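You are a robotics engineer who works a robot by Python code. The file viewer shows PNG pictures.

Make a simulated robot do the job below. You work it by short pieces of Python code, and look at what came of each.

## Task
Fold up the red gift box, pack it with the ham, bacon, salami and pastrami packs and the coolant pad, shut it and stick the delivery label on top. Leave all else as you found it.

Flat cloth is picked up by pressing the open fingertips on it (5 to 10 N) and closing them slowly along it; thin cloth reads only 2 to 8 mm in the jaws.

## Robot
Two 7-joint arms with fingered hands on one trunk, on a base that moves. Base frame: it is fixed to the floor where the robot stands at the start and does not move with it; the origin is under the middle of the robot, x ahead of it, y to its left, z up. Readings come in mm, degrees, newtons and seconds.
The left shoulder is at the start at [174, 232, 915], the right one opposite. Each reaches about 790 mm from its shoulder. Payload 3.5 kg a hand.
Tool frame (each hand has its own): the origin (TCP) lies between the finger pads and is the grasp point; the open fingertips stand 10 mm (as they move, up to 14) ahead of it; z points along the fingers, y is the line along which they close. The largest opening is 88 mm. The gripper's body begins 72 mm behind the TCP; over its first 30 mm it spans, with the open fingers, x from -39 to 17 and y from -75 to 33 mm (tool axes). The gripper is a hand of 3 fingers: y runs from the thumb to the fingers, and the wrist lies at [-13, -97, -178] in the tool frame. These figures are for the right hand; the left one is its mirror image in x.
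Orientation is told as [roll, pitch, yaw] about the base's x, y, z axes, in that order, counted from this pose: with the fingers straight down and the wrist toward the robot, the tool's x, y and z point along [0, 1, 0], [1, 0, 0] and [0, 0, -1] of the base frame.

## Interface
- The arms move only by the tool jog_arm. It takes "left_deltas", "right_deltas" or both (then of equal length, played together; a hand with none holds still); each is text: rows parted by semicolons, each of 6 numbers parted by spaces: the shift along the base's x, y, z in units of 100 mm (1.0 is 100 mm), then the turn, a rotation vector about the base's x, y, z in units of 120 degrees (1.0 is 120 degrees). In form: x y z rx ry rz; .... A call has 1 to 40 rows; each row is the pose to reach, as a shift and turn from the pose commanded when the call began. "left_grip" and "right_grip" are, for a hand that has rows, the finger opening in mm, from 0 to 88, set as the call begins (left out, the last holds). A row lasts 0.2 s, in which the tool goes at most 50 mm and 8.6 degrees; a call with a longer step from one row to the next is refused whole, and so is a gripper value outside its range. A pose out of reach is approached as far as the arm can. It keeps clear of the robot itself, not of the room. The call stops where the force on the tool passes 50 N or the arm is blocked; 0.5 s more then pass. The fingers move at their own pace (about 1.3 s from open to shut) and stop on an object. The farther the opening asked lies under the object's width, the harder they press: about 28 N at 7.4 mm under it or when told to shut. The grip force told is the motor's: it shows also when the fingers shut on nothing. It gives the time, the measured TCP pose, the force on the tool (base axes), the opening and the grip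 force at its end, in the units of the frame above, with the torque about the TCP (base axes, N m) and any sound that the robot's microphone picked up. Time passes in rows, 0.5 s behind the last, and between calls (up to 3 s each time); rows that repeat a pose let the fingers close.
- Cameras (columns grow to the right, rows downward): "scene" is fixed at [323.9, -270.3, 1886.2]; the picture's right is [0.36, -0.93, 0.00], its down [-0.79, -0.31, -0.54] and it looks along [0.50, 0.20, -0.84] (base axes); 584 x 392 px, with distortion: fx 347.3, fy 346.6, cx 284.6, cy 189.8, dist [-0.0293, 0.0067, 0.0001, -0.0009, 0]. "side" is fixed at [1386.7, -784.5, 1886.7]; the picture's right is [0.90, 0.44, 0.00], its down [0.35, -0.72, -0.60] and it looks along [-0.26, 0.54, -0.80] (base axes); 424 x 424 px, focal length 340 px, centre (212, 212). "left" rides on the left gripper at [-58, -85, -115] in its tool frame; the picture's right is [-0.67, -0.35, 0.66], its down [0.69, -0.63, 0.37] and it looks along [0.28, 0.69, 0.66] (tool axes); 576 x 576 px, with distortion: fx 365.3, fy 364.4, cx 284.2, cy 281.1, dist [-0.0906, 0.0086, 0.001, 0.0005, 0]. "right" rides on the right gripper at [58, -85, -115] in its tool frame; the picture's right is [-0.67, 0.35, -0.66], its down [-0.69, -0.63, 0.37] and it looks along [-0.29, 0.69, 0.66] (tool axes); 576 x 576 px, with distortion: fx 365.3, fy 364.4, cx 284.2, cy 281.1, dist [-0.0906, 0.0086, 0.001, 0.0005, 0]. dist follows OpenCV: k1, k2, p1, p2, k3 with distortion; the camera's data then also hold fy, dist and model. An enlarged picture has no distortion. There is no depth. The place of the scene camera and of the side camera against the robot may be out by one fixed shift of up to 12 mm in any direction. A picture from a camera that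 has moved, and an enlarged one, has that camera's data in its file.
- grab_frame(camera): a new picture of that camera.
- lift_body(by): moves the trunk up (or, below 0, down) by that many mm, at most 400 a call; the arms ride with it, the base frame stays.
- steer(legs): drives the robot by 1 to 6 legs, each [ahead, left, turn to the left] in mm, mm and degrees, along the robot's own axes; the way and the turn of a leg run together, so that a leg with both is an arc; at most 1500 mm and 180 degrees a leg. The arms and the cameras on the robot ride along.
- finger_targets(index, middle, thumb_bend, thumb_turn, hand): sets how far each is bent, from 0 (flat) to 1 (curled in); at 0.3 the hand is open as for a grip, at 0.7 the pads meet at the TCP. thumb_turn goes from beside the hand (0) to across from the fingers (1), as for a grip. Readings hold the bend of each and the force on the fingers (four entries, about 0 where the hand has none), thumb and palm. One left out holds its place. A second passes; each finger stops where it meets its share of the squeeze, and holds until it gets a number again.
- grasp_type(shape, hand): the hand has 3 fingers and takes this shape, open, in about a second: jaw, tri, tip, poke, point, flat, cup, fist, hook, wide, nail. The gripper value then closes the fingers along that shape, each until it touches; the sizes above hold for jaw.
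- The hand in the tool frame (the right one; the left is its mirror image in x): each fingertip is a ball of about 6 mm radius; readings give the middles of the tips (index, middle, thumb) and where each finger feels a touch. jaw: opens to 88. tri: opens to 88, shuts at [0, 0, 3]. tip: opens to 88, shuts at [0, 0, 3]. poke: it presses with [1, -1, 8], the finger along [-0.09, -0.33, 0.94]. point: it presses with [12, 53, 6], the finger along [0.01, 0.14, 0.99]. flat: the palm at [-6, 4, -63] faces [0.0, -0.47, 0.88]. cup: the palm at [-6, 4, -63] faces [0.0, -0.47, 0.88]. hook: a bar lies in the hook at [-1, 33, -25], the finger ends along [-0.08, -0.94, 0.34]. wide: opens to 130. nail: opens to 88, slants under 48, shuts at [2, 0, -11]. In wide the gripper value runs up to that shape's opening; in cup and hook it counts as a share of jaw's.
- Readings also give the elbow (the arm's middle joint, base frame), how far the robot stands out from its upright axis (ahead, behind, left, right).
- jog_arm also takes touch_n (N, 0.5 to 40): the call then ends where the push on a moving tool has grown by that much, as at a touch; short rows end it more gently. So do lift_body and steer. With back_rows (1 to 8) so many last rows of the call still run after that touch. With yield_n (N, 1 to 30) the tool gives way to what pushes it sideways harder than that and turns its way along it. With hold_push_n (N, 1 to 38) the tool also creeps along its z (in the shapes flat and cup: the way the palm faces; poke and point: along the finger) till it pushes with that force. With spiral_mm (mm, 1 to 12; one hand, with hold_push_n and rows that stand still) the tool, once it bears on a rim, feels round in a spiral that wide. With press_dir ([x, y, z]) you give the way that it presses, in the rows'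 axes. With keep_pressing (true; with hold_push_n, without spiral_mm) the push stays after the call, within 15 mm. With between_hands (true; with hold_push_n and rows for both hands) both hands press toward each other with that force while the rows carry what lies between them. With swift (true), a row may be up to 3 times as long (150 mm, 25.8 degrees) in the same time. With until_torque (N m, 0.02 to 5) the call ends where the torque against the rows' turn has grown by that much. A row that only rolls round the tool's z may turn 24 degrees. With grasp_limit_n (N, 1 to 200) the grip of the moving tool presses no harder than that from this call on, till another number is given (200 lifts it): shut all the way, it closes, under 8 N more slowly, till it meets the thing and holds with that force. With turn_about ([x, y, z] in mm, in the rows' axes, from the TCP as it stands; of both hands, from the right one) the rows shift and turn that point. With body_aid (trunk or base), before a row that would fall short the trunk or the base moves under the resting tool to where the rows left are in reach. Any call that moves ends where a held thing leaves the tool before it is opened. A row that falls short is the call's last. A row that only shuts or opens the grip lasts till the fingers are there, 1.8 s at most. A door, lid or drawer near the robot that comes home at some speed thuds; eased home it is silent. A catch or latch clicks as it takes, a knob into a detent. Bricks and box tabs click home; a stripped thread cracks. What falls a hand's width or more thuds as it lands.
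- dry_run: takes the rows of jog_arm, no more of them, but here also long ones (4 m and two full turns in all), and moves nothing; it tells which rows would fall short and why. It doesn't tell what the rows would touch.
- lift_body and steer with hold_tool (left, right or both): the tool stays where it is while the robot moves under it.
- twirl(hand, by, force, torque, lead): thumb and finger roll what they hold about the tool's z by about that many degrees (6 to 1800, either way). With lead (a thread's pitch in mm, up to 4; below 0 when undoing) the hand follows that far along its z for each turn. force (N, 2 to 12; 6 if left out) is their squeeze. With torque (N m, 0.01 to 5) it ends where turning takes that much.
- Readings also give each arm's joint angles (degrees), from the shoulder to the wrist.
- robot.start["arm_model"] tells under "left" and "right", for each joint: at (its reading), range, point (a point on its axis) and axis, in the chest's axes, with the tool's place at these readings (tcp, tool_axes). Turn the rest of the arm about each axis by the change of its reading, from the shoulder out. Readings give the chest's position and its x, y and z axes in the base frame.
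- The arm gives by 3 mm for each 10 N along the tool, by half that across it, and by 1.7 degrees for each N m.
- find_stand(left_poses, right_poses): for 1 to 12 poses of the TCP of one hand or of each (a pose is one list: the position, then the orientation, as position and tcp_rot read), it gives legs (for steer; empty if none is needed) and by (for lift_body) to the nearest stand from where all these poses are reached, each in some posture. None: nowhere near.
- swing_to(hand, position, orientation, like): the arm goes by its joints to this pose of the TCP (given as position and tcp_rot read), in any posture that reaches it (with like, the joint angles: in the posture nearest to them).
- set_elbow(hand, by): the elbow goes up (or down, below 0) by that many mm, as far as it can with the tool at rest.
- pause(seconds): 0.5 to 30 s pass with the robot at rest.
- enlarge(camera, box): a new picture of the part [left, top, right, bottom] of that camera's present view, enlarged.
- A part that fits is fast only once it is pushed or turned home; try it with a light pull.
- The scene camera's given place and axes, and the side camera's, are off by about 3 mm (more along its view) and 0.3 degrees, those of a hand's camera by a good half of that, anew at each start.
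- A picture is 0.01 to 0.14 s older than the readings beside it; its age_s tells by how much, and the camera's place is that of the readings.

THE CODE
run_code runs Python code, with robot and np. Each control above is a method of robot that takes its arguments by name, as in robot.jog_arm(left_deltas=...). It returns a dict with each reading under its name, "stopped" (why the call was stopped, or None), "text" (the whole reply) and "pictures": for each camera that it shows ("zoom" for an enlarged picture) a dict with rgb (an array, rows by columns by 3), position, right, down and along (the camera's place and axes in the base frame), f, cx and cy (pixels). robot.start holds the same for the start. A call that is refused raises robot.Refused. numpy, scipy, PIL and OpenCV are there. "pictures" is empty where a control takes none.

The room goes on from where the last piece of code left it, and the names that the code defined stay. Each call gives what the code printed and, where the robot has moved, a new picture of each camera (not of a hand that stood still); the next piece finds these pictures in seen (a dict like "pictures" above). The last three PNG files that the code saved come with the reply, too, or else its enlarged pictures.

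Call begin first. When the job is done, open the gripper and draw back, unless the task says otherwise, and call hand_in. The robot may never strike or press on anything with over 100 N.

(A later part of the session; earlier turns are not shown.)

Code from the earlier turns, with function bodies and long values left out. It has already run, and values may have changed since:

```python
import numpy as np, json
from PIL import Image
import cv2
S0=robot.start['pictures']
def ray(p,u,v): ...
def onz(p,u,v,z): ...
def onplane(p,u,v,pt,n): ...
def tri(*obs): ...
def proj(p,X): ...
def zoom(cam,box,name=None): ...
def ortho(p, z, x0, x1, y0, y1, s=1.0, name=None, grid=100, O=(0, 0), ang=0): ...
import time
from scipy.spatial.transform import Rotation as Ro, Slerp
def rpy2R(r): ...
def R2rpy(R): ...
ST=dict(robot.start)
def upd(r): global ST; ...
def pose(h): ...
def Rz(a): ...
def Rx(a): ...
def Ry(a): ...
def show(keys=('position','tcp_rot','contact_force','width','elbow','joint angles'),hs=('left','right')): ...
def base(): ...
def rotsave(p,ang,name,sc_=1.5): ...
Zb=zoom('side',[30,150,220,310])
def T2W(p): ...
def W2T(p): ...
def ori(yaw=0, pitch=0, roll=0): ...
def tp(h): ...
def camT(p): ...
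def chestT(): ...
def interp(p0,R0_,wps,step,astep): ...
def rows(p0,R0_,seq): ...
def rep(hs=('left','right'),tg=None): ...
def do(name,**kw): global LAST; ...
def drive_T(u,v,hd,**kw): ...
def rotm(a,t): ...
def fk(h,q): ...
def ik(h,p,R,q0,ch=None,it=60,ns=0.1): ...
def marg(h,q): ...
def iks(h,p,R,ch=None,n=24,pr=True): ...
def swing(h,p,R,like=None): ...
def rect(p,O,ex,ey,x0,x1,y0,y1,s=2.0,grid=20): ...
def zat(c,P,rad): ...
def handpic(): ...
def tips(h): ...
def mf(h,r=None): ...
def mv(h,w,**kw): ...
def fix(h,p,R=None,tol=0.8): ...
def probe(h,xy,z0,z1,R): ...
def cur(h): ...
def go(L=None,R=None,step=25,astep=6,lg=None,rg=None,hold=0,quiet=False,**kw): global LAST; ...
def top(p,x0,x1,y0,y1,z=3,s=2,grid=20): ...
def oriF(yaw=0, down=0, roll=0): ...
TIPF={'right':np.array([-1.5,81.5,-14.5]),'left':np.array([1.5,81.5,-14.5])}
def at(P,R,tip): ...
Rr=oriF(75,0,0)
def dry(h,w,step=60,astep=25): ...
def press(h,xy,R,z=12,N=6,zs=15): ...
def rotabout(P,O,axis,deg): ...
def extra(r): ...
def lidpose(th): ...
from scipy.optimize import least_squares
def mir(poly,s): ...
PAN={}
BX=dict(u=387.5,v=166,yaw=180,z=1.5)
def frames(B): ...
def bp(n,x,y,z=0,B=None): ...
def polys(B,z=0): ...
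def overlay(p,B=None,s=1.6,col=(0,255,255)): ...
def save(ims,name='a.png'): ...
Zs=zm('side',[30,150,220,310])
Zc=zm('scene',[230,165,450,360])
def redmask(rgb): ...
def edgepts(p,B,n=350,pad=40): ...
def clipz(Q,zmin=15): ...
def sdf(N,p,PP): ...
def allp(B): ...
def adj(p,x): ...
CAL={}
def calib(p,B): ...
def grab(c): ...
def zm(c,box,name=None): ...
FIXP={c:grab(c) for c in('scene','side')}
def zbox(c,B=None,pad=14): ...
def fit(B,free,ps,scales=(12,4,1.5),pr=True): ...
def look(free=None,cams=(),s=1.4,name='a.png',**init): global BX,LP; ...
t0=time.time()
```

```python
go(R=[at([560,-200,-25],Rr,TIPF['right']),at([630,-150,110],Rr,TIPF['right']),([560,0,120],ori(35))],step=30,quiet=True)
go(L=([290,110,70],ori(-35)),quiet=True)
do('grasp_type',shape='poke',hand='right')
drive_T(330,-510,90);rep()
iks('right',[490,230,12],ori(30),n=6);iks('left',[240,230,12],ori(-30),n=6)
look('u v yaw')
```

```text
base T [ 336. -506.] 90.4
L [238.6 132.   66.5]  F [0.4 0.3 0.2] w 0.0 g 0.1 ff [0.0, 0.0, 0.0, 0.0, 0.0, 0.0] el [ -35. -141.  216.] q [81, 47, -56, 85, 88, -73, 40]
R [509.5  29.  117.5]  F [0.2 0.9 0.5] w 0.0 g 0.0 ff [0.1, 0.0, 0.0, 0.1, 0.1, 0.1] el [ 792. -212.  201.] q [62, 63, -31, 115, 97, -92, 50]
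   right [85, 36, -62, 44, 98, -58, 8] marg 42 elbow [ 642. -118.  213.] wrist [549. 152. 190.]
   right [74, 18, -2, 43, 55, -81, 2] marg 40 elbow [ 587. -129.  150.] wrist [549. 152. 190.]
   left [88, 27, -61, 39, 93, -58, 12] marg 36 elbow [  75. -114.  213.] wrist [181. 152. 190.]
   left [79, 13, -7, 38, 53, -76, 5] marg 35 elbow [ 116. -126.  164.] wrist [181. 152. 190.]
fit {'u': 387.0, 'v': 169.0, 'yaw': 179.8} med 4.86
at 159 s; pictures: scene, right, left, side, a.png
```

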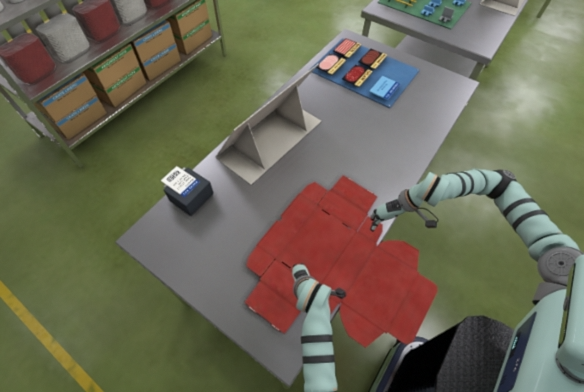

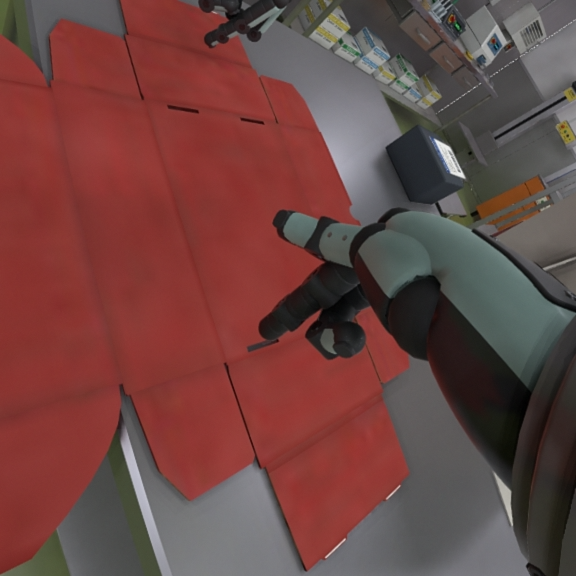

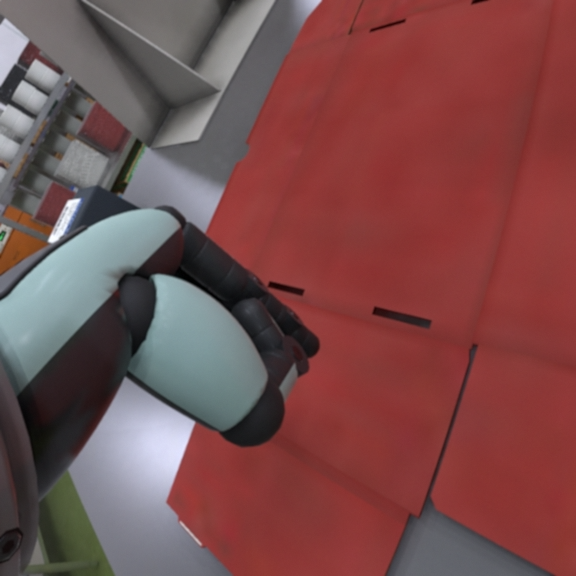

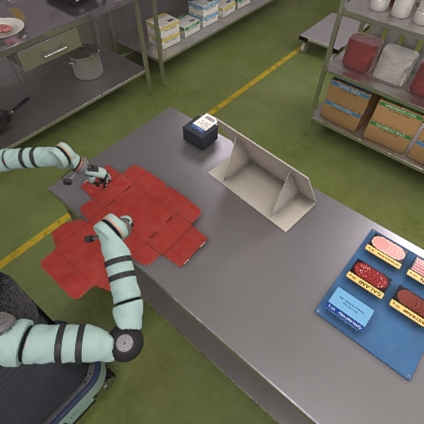

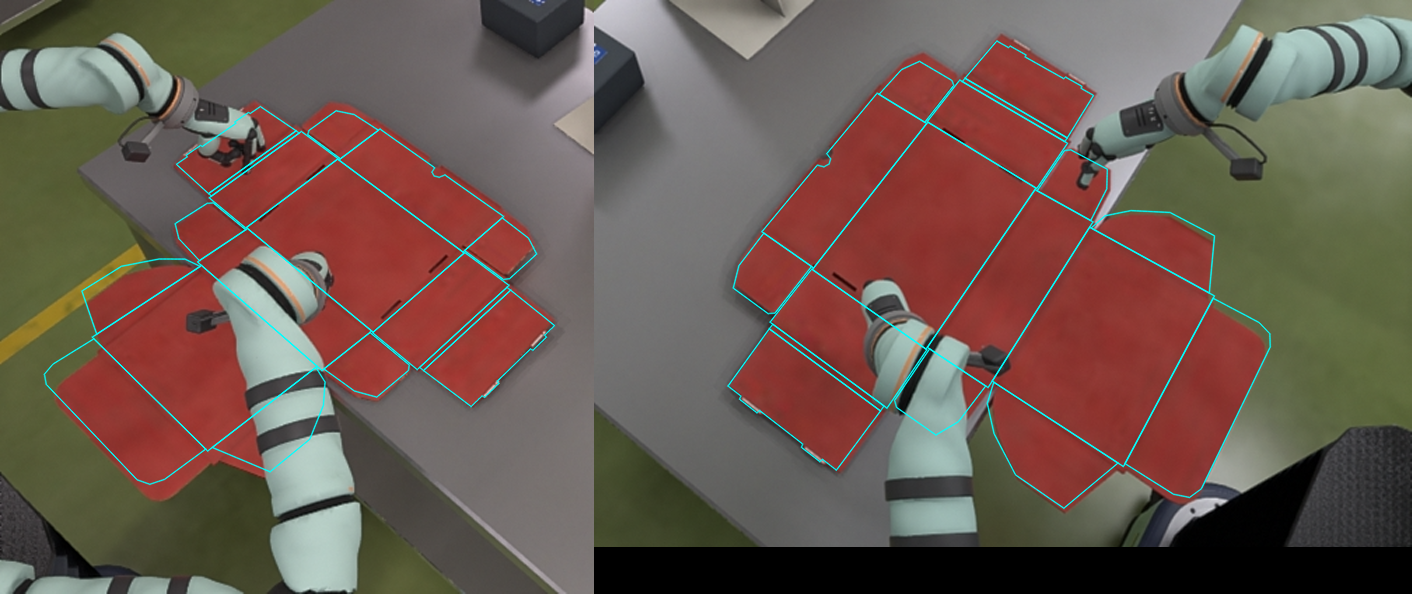

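```python
go(L=([300,100,110],ori(-35)),R=([560,30,130],ori(35)),quiet=True)
drive_T(520,-510,90)
look('u v yaw z rx back lid',cams=['right'],rx=-5,z=8)
print(bp('inL',-283,-73),bp('inL',-283,73),bp('front',0,-156),bp('tuck',0,383));rep()
```

```text
base T [ 523. -512.] 90.4
fit {'u': 387.1, 'v': 166.0, 'yaw': 180.4, 'z': 12.1, 'rx': -4.8, 'back': 4.3, 'lid': -1.6} med 1.10
[669.58525884 240.71790267  18.20848256] [670.60094814  95.23349066   5.99151744] [386.01474294 321.44909777  25.15374356] [ 3.89771127e+02 -2.16604473e+02 -2.06039977e-01]
L [484.8  93.5 110.9]  F [-0.1  0.3  0.3] w 0.0 g 0.0 ff [0.0, 0.0, 0.1, 0.0, 0.0, 0.0] el [ 176. -134.  241.] q [88, 44, -58, 92, 89, -80, 54]
R [746.9  23.1 129.7]  F [ 0.5 -0.7  0.3] w 0.0 g 0.0 ff [0.0, 0.0, 0.0, 0.0, 0.1, 0.0] el [1001. -243.  216.] q [58, 70, -26, 113, 103, -89, 42]
at 163 s; pictures: scene, right, left, side, a.png
```

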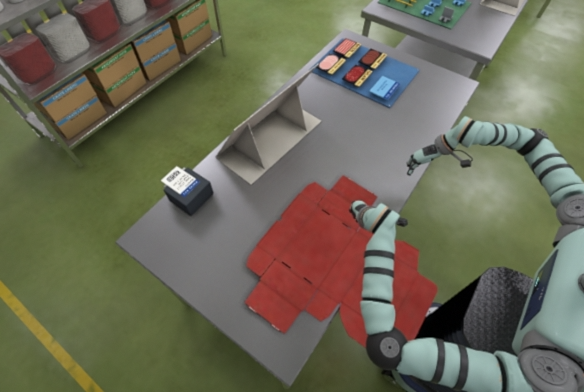

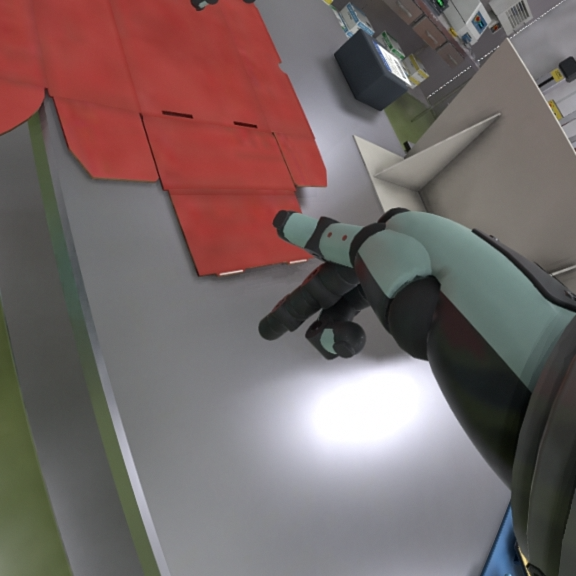

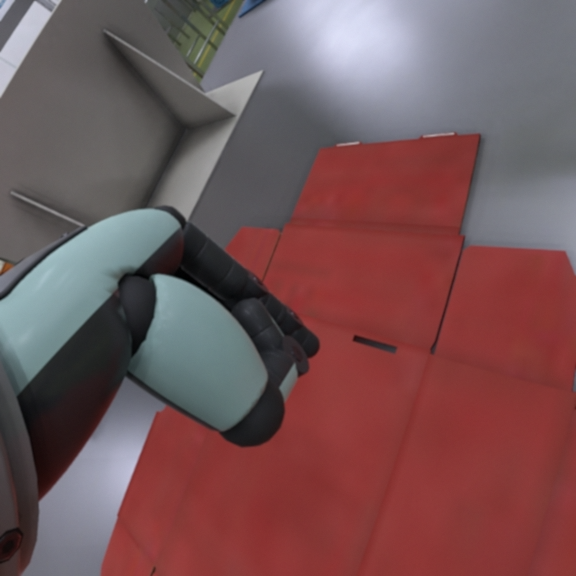

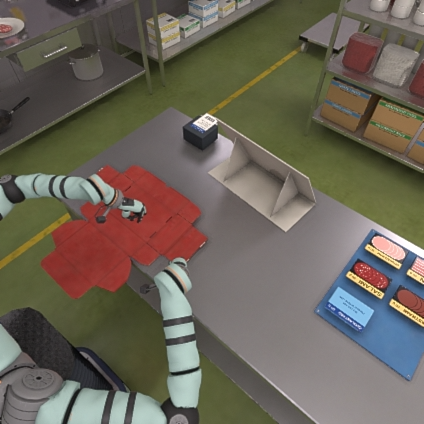

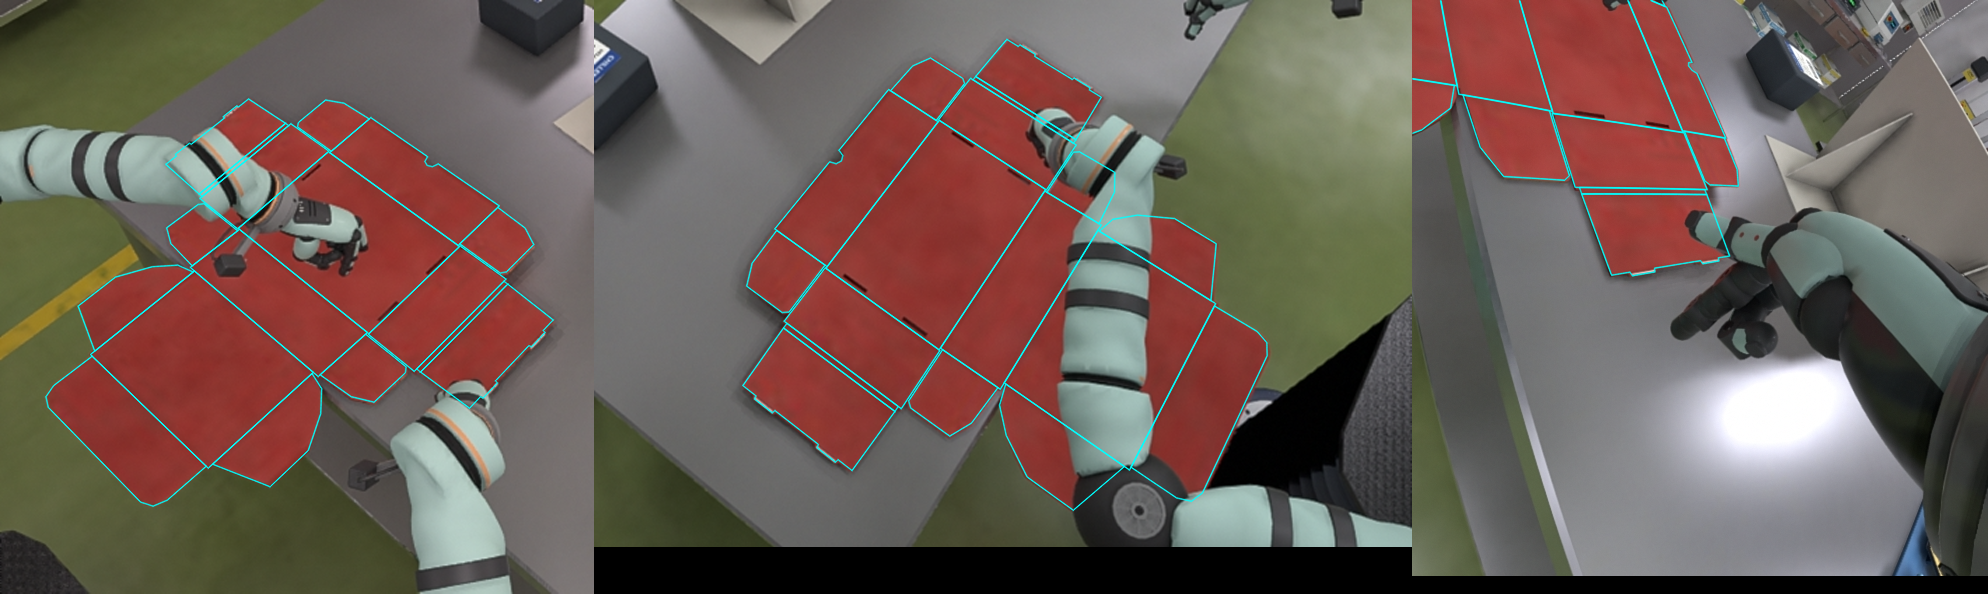

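```python
MID={'right':np.array([-10.3,85,-12.7]),'left':np.array([10.3,85,-12.7])}
do('grasp_type',shape='flat',hand='right')
press('left',[460,50],ori(-35),N=5)
Rr=oriF(60,24)
w=[at([730,200,60],Rr,MID['right']),at([690,222,16],Rr,MID['right'])]
dry('right',w+[at([640,222,7],Rr,MID['right'])])
go(R=w,step=25,hold=1)
go(R=at([690,222,4],Rr,MID['right']),step=2,touch_n=2);print(tips('right').round(1),ST['right_finger forces'])
```

```text
L [461.1  50.5  11.4] err 1.8/0.2 F [0.8 1.8 4.9] w 0.0 g 0.1 ff [4.1, 0.0, 0.0, 0.0, 0.1, 0.0] el [ 139. -163.  185.] q [74, 48, -60, 103, 74, -73, 57]
dry right 6 every row is in reach
R [753.3 173.7 -19.8] err 2.3/0.2 F [ 0.4  0.5 -0.1] w 80.4 g 0.0 ff [0.0, 0.1, 0.0, 0.0, 0.0, 0.0] el [ 884. -175.  124.] q [61, 38, -16, 49, 112, -78, -43]
R [752.9 174.8 -33.1] err 1.2/0.2 F [-0.3 -0.1  0.1] w 80.4 g 0.1 ff [0.0, 0.1, 0.1, 0.0, 0.1, 0.0] el [ 880. -176.  121.] q [60, 36, -16, 48, 112, -77, -45]
[[686.1 201.7  10.2]
 [688.3 223.    8.4]
 [707.  162.   19.4]] [0.0, 0.1, 0.1, 0.0, 0.1, 0.0]
at 173 s; pictures: scene, right, left, side
```

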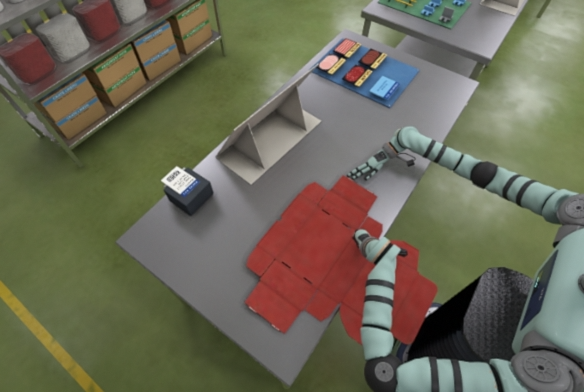

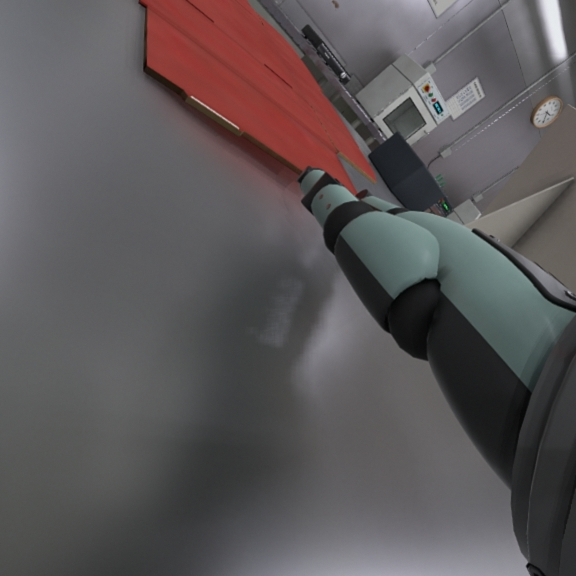

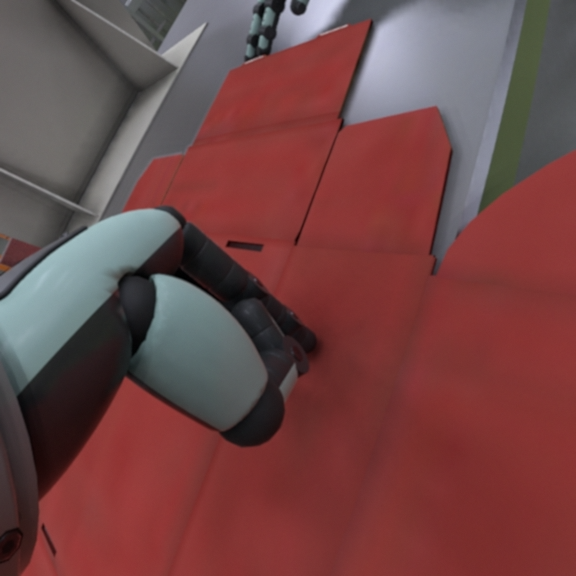

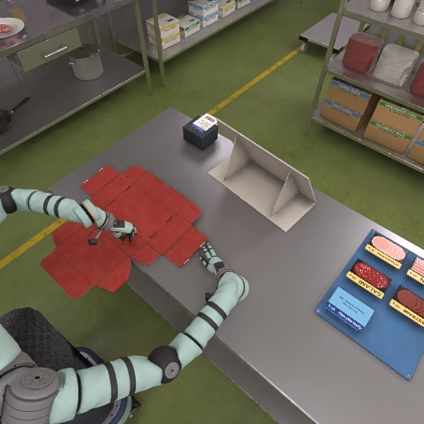

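```python
def ff(h): return ST[h+'_finger forces']
for P in([686,234,3],[678,234,3],[672,234,3],[666,234,3],[662,234,4]):
    go(R=at(P,Rr,MID['right']),step=4,hold=1,quiet=True);print(P,tips('right')[:2].round().tolist(),ff('right'),mf('right'),LAST.get('right_touch'))
    if max(ff('right'))>2.0:break
```

```text
[686, 234, 3] [[682.0, 216.0, 12.0], [684.0, 237.0, 10.0]] [0.4, 0.0, 0.0, 0.1, 0.0, 0.1] [0.77 0.2  0.1 ] [[14.4, 87.2, -19.6], None, None]
[678, 234, 3] [[677.0, 214.0, 7.0], [677.0, 235.0, 6.0]] [2.0, 0.0, 0.0, 0.0, 0.0, 0.0] [1.83 1.71 0.  ] [[13.1, 87.2, -19.2], None, None]
[672, 234, 3] [[668.0, 212.0, 8.0], [670.0, 233.0, 6.0]] [1.6, 0.0, 0.0, 0.1, 0.1, 0.0] [ 0.51  0.44 -0.4 ] [[14.2, 86.7, -20.3], None, None]
[666, 234, 3] [[659.0, 212.0, 10.0], [661.0, 234.0, 7.0]] [0.5, 0.1, 0.0, 0.0, 0.0, 0.0] [ 0.66 -0.14 -0.4 ] [[10.5, 87.7, -21.4], None, None]
[662, 234, 4] [[656.0, 214.0, 5.0], [657.0, 235.0, 6.0]] [0.0, 0.0, 0.0, 0.0, 0.0, 0.0] [-0.22  0.46  1.1 ] None
at 179 s; pictures: scene, right, side
```

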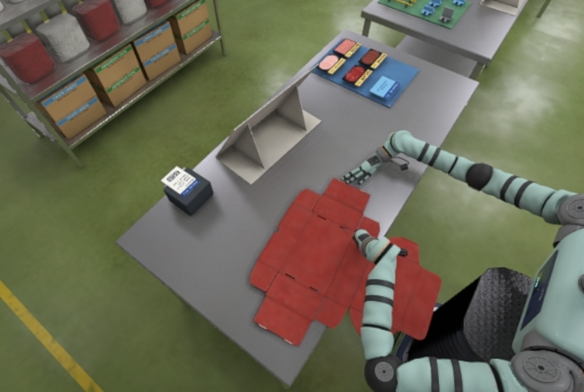

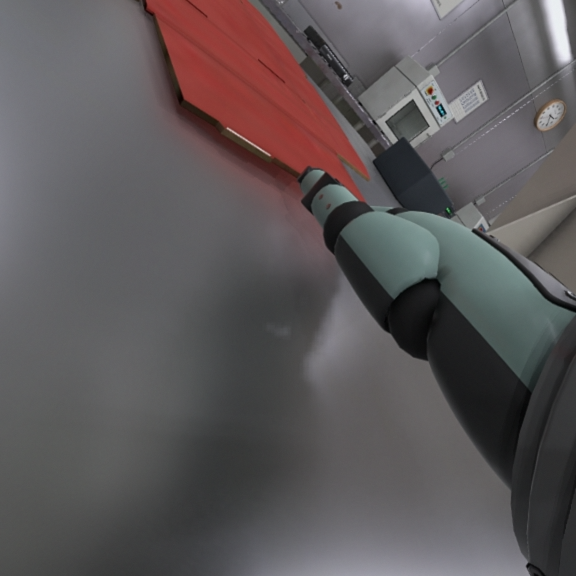

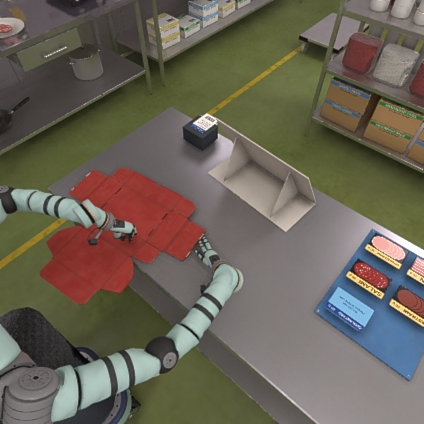

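```python
look('u v yaw z rx back lid',cams=['left'],yaw=191,u=370,v=150)
print(bp('inL',-283,-73),bp('inL',-283,73),ST['right_fingertips'],ST['right_bend']);rep()
p,R=tp('right');print(p+R@np.array([14.2,86.7,-20.3]))
Zq=zat('left',tips('right')[0],70);save([Zq['rgb']],'b.png')
```

```text
fit {'u': 371.1, 'v': 150.8, 'yaw': 187.8, 'z': 10.9, 'rx': -3.1, 'back': 0.2, 'lid': 2.2} med 1.31
[641.58889962 261.42626463  14.84775335] [661.37437809 116.98874937   6.95224665] [[9.1, 79.3, -18.1], [-9.4, 88.7, -16.0], [34.2, 47.4, -40.2]] [0.01, 0.0, 0.7, 0.0]
L [460.6  51.6  12.6]  F [-1.2 -1.3  5. ] w 0.0 g 0.0 ff [4.6, 0.0, 0.0, 0.1, 0.1, 0.0] el [ 141. -162.  187.] q [74, 48, -60, 103, 74, -73, 57]
R [722.2 187.5 -35.7]  F [-0.2  0.5  1.1] w 0.0 g 0.1 ff [0.0, 0.0, 0.0, 0.0, 0.0, 0.0] el [ 859. -166.  124.] q [63, 33, -17, 44, 109, -75, -46]
[648.26208212 213.09393775   9.17217679]
at 179 s; pictures: a.png, b.png
```

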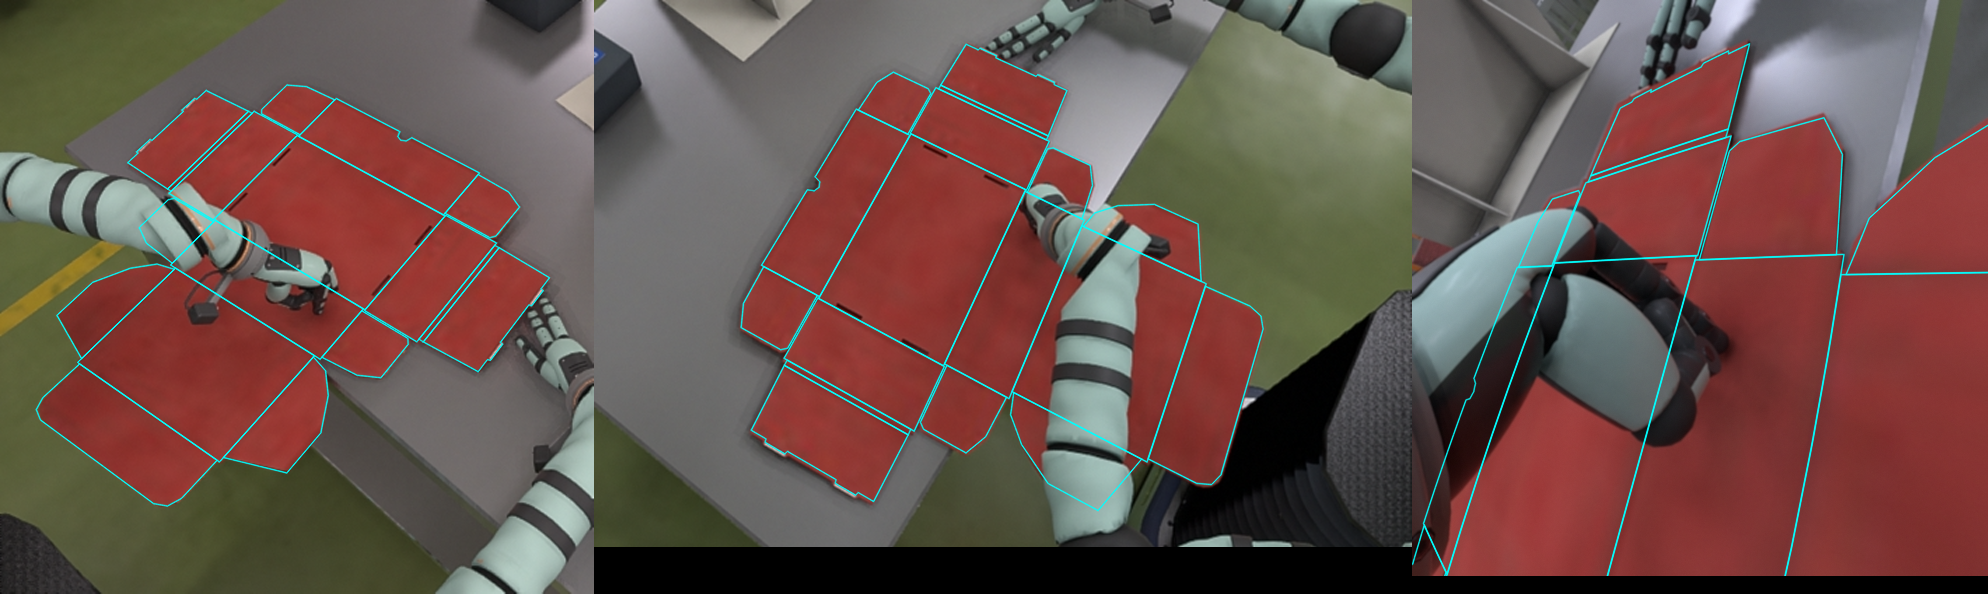

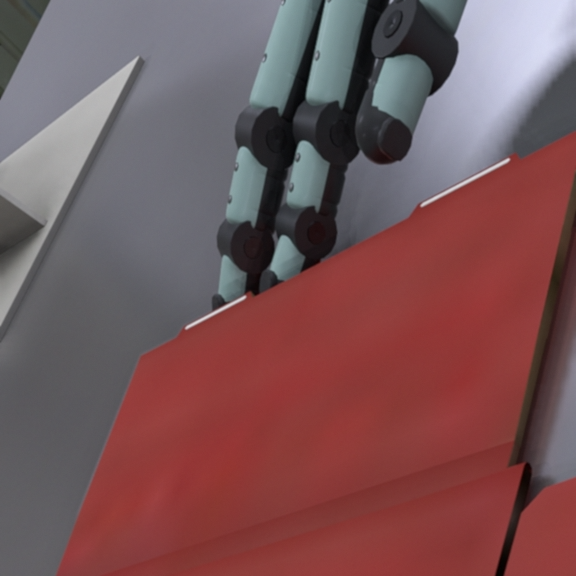

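```python
go(R=[at([700,215,20],Rr,MID['right']),at([700,200,110],Rr,MID['right']),([660,80,110],ori(35))],quiet=True)
go(L=([440,60,80],ori(-35)),quiet=True)
do('grasp_type',shape='poke',hand='right')
drive_T(340,-490,90)
def drag2(PL_,PR_,du,dv,dyaw,N=4,yl=-35,yr=35,c=None,up=45):
    global BX
    c=np.array([BX['u'],BX['v'],0]) if c is None else np.array([*c,0.]);PL_=np.array([*PL_,0.]);PR_=np.array([*PR_,0.]);Z=np.array([0,0,1.])
    go(L=(PL_+Z*up,ori(yl)),R=(PR_+Z*up,ori(yr)),step=35,quiet=True)
    go(L=(PL_+Z*15,None),R=(PR_+Z*15,None),step=10,quiet=True)
    go(L=(None,None),R=(None,None),hold=8,hold_push_n=N,press_dir=[0,0,-1],quiet=True)
    n=int(max(abs(dyaw)/4,np.hypot(du,dv)/10,3))+1;pl,pr=tp('left')[0],tp('right')[0]
    f=lambda P,t:c+t*np.array([du,dv,0])+Rz(dyaw*t)@(P-c)
    go(L=[(f(pl,i/n),None) for i in range(1,n+1)],R=[(f(pr,i/n),None) for i in range(1,n+1)],step=50,hold=1,hold_push_n=N,press_dir=[0,0,-1])
    go(L=(tp('left')[0]+Z*(up-12),None),R=(tp('right')[0]+Z*(up-12),None),step=12,quiet=True)
    b=f(np.array([BX['u'],BX['v'],0]),1);BX.update(u=b[0],v=b[1],yaw=BX['yaw']+dyaw)
BX.update(z=1.5,rx=0,back=4,lid=0)
drag2([371-130,151+55],[371+130,151-55],-70,15,42)
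look('u v yaw z rx back')
```

```text
base T [ 334. -490.] 90.1
L [166.2 121.2  10.2] err 2.0/0.1 F [-0.2  1.   4.2] w 0.0 g 0.0 ff [4.6, 0.0, 0.0, 0.1, 0.0, 0.0] el [ -92. -171.  191.] q [68, 57, -53, 93, 85, -65, 32]
R [432.1 208.9  11.8] err 1.9/0.1 F [ 1.8 -1.1  5.4] w 0.0 g 0.0 ff [5.1, 0.0, 0.0, 0.0, 0.0, 0.1] el [ 640. -115.  162.] q [75, 31, -40, 60, 79, -73, 19]
fit {'u': 309.7, 'v': 177.1, 'yaw': 236.1, 'z': 2.1, 'rx': 0.3, 'back': -7.6} med 16.23
at 195 s; pictures: scene, right, left, side, a.png
```

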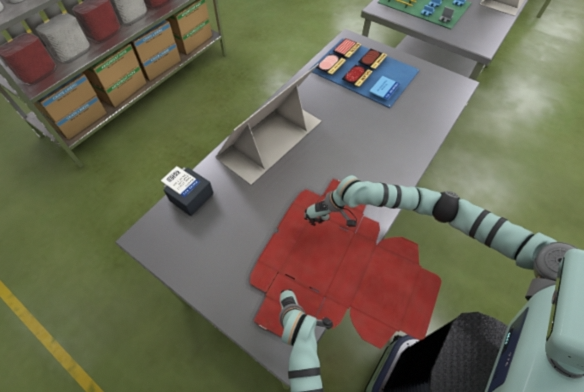

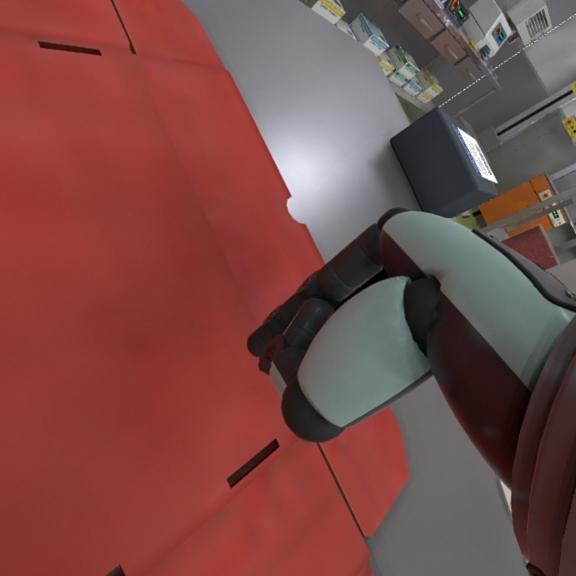

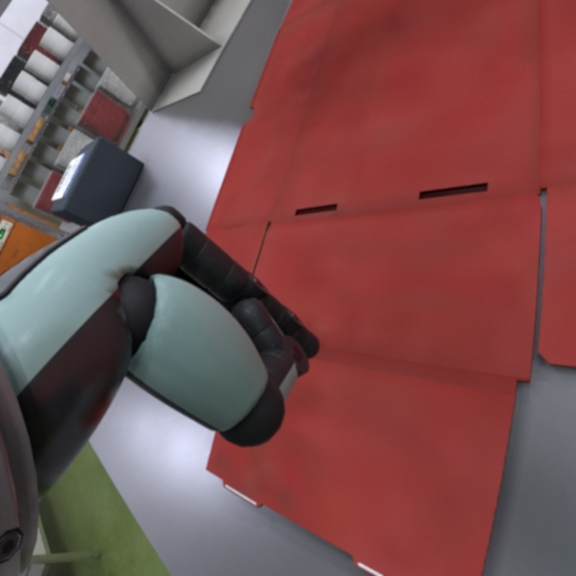

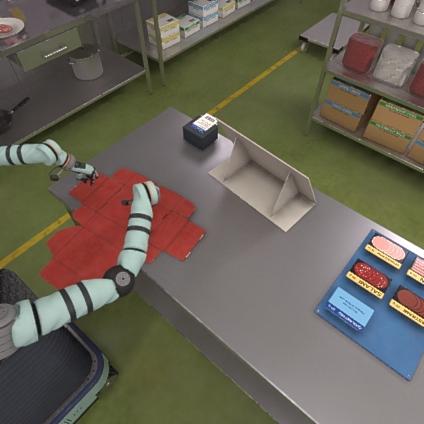

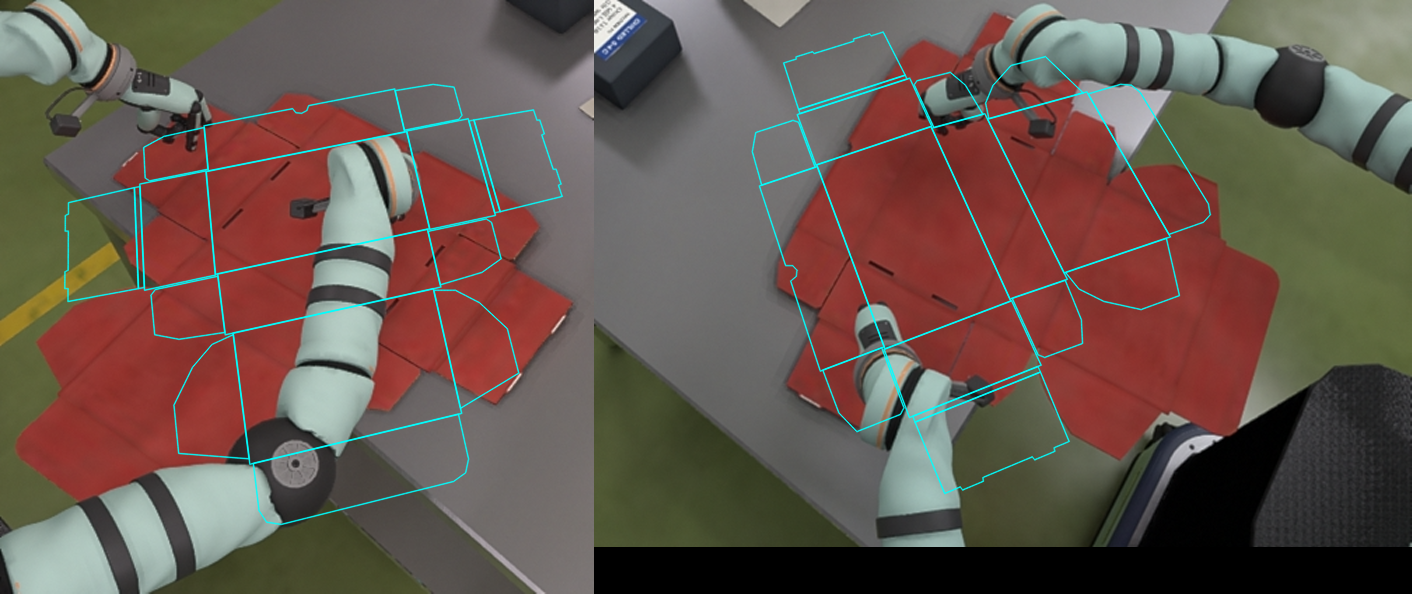

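```python
BX.update(u=371.1,v=150.8,yaw=187.8,z=8,rx=-3,back=3)
go(L=([200,130,100],None),R=([500,100,100],None),quiet=True)
do('grasp_type',shape='flat',hand='right');do('grasp_type',shape='flat',hand='left')
MID={'right':np.array([-9.6,87.5,-15.5]),'left':np.array([9.6,87.5,-15.5])}
def ftip(h):
    p,R=cur(h);return p+R@MID[h]
def drag2(PL_,PR_,du,dv,dyaw,N=4,yl=-20,yr=20,c=None,up=45,dn=40):
    global BX
    c=np.array([BX['u'],BX['v'],0]) if c is None else np.array([*c,0.]);PL_=np.array([*PL_,0.]);PR_=np.array([*PR_,0.]);Z=np.array([0,0,1.])
    RL,RR=oriF(yl,dn),oriF(yr,dn);A=lambda P:at(P,RL,MID['left']);Bq=lambda P:at(P,RR,MID['right'])
    go(L=A(PL_+Z*up),R=Bq(PR_+Z*up),step=35,quiet=True)
    go(L=A(PL_+Z*11),R=Bq(PR_+Z*11),step=10,quiet=True)
    go(L=(None,None),R=(None,None),hold=9,hold_push_n=N,press_dir=[0,0,-1]);print(tips('left').round(),tips('right').round())
    n=int(max(abs(dyaw)/4,np.hypot(du,dv)/10,3))+1;pl,pr=ftip('left'),ftip('right')
    f=lambda P,t:c+t*np.array([du,dv,0])+Rz(dyaw*t)@(P-c)
    go(L=[A(f(pl,i/n)) for i in range(1,n+1)],R=[Bq(f(pr,i/n)) for i in range(1,n+1)],step=50,hold=1,hold_push_n=N,press_dir=[0,0,-1])
    go(L=(tp('left')[0]+Z*(up-5),None),R=(tp('right')[0]+Z*(up-5),None),step=12,quiet=True)
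    b=f(np.array([BX['u'],BX['v'],0]),1);BX.update(u=b[0],v=b[1],yaw=BX['yaw']+dyaw)
def fitpose(B,ps,rng=30):
    best=None
    for dy in np.arange(-rng,rng+1,10):
        Bq=dict(B,yaw=B['yaw']+dy);Bq=fit(Bq,['u','v','yaw'],ps[:1],scales=(20,),pr=False)
        e=np.mean(np.minimum(np.abs(sdf(edgepts(ps[0],Bq),ps[0],allp(Bq)))*1300,10))
        if best is None or e<best[0]:best=(e,Bq)
    return best[1]
drag2([371-130,151+45],[371+130,151-45],-40,15,30)
BX.update(z=1.5,rx=0);BX=fitpose(BX,[zbox('side',pad=40)]);look('u v yaw z rx back')
```

```text
L [219.4 111.6 -13.6] err 6.5/0.5 F [-0.4  0.2  3.8] w 0.0 g 0.1 ff [0.0, 2.9, 0.0, 0.0, 0.0, 0.0] el [ -64. -154.  176.] q [70, 50, -59, 98, 66, -71, 66]
R [521.   23.  -14.3] err 7.8/0.6 F [ 0.  -0.5  3.6] w 0.0 g 0.1 ff [0.0, 3.5, 0.1, 0.0, 0.1, 0.1] el [ 803. -241.  129.] q [45, 59, -38, 121, 64, -81, 66]
[[257. 183.  10.]
 [242. 199.   7.]
 [268. 142.  28.]] [[484.  94.   9.]
 [499. 109.   7.]
 [474.  54.  27.]]
L [174.3  55.1 -13.4] err 0.6/0.5 F [0.6 1.1 5.2] w 0.0 g 0.1 ff [0.1, 4.6, 0.0, 0.1, 0.0, 0.0] el [-115. -198.  181.] q [62, 62, -57, 113, 64, -71, 71]
R [485.  107.3 -11.7] err 1.8/0.5 F [ 1.7 -2.7  4.6] w 0.0 g 0.1 ff [0.0, 6.1, 0.1, 0.1, 0.0, 0.0] el [ 742. -182.  126.] q [57, 47, -41, 100, 66, -80, 58]
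fit {'u': 345.9, 'v': 166.9, 'yaw': 205.0, 'z': 8.1, 'rx': -3.7, 'back': 3.2} med 0.99
at 208 s; pictures: scene, right, left, side, a.png
```

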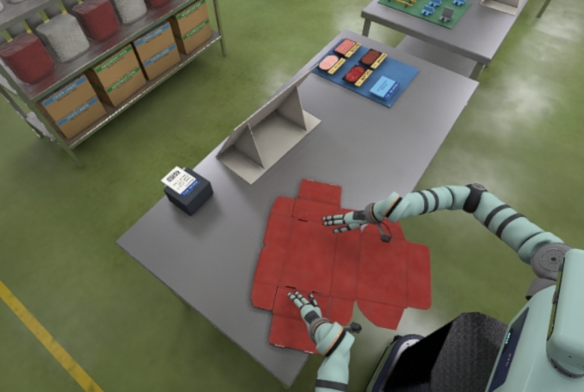

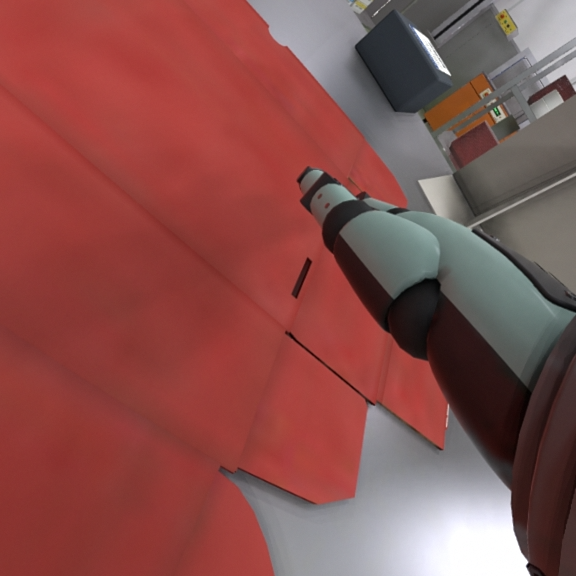

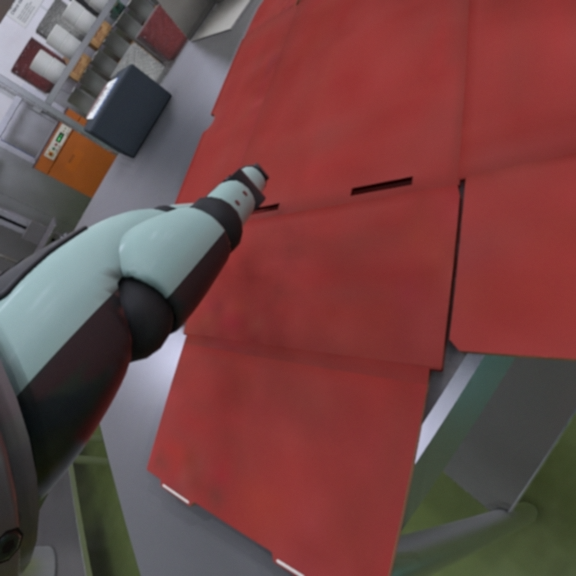

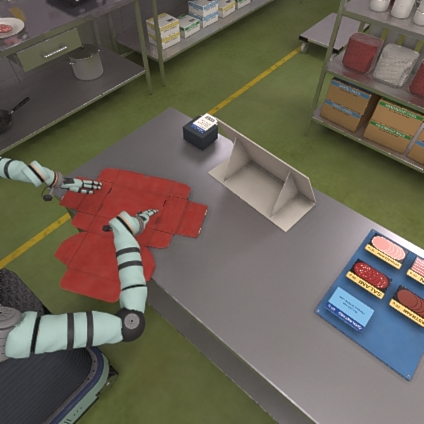

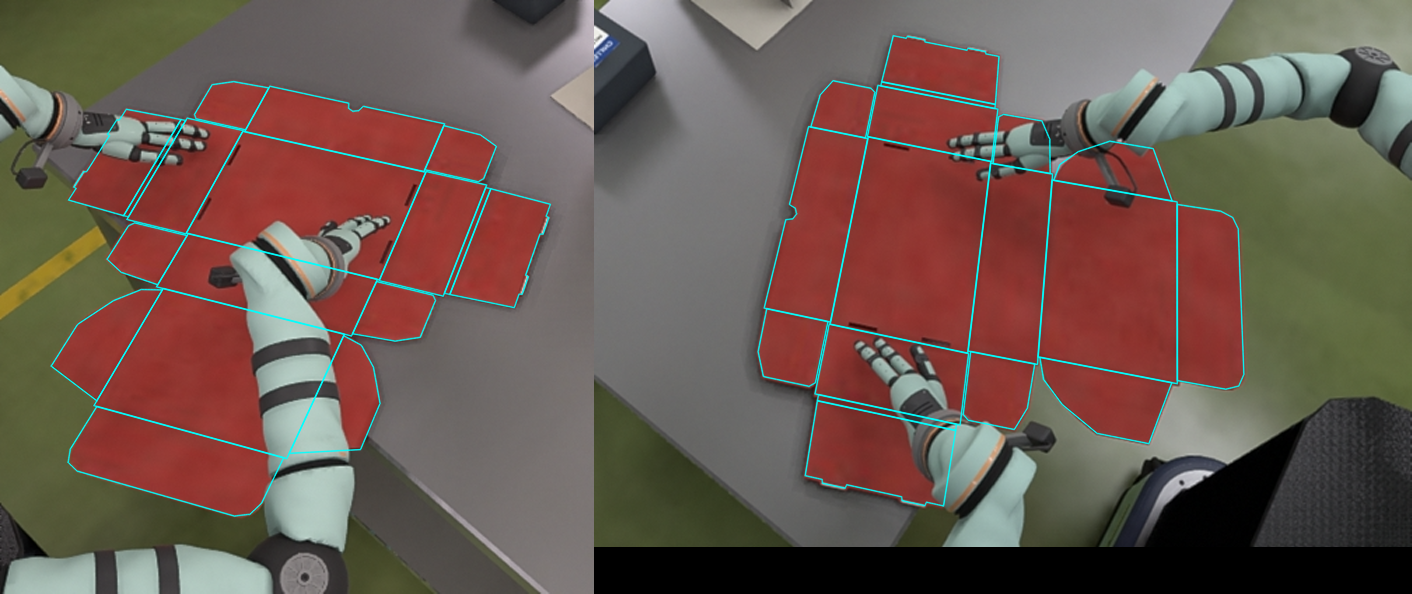

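```python
def relook(extra_='z rx back',**k):
    global BX
    BX=fitpose(BX,[zbox('side',pad=40)]);look('u v yaw '+extra_,**k)
drag2(bp('feR',175,-115)[:2],bp('beL',-175,115)[:2],-40,15,36,N=3.5)
BX.update(z=1.5,rx=0);relook()
```

```text
L [118.1 111.1 -12.4] err 5.7/0.2 F [0.  0.6 1.2] w 0.0 g 0.1 ff [0.3, 2.3, 0.0, 0.1, 0.0, 0.0] el [-116. -197.  190.] q [63, 63, -54, 99, 72, -62, 52]
R [575.9  51.5 -12.8] err 6.6/0.4 F [0.5 0.2 2.8] w 0.0 g 0.0 ff [0.0, 3.1, 0.1, 0.1, 0.0, 0.0] el [ 815. -253.  147.] q [43, 64, -33, 113, 70, -73, 52]
[[154. 183.   9.]
 [140. 198.   8.]
 [166. 143.  29.]] [[539. 123.  10.]
 [554. 139.   7.]
 [528.  82.  28.]]
L [ 99.4  -1.2 -13.1] err 0.9/0.3 F [-1.   1.5  3.7] w 80.6 g 0.1 ff [0.0, 4.4, 0.1, 0.1, 0.1, 0.0] el [-173. -267.  216.] q [50, 78, -51, 125, 63, -62, 66]
R [512.5 196.  -11.3] err 1.9/0.5 F [ 0.5 -0.5  3. ] w 0.0 g 0.1 ff [0.0, 2.7, 0.0, 0.0, 0.1, 0.1] el [ 699. -147.  145.] q [66, 41, -40, 73, 70, -71, 37]
fit {'u': 305.2, 'v': 180.1, 'yaw': 241.0, 'z': 2.4, 'rx': 0.3, 'back': -0.6} med 0.80
at 217 s; pictures: scene, right, left, side, a.png
```

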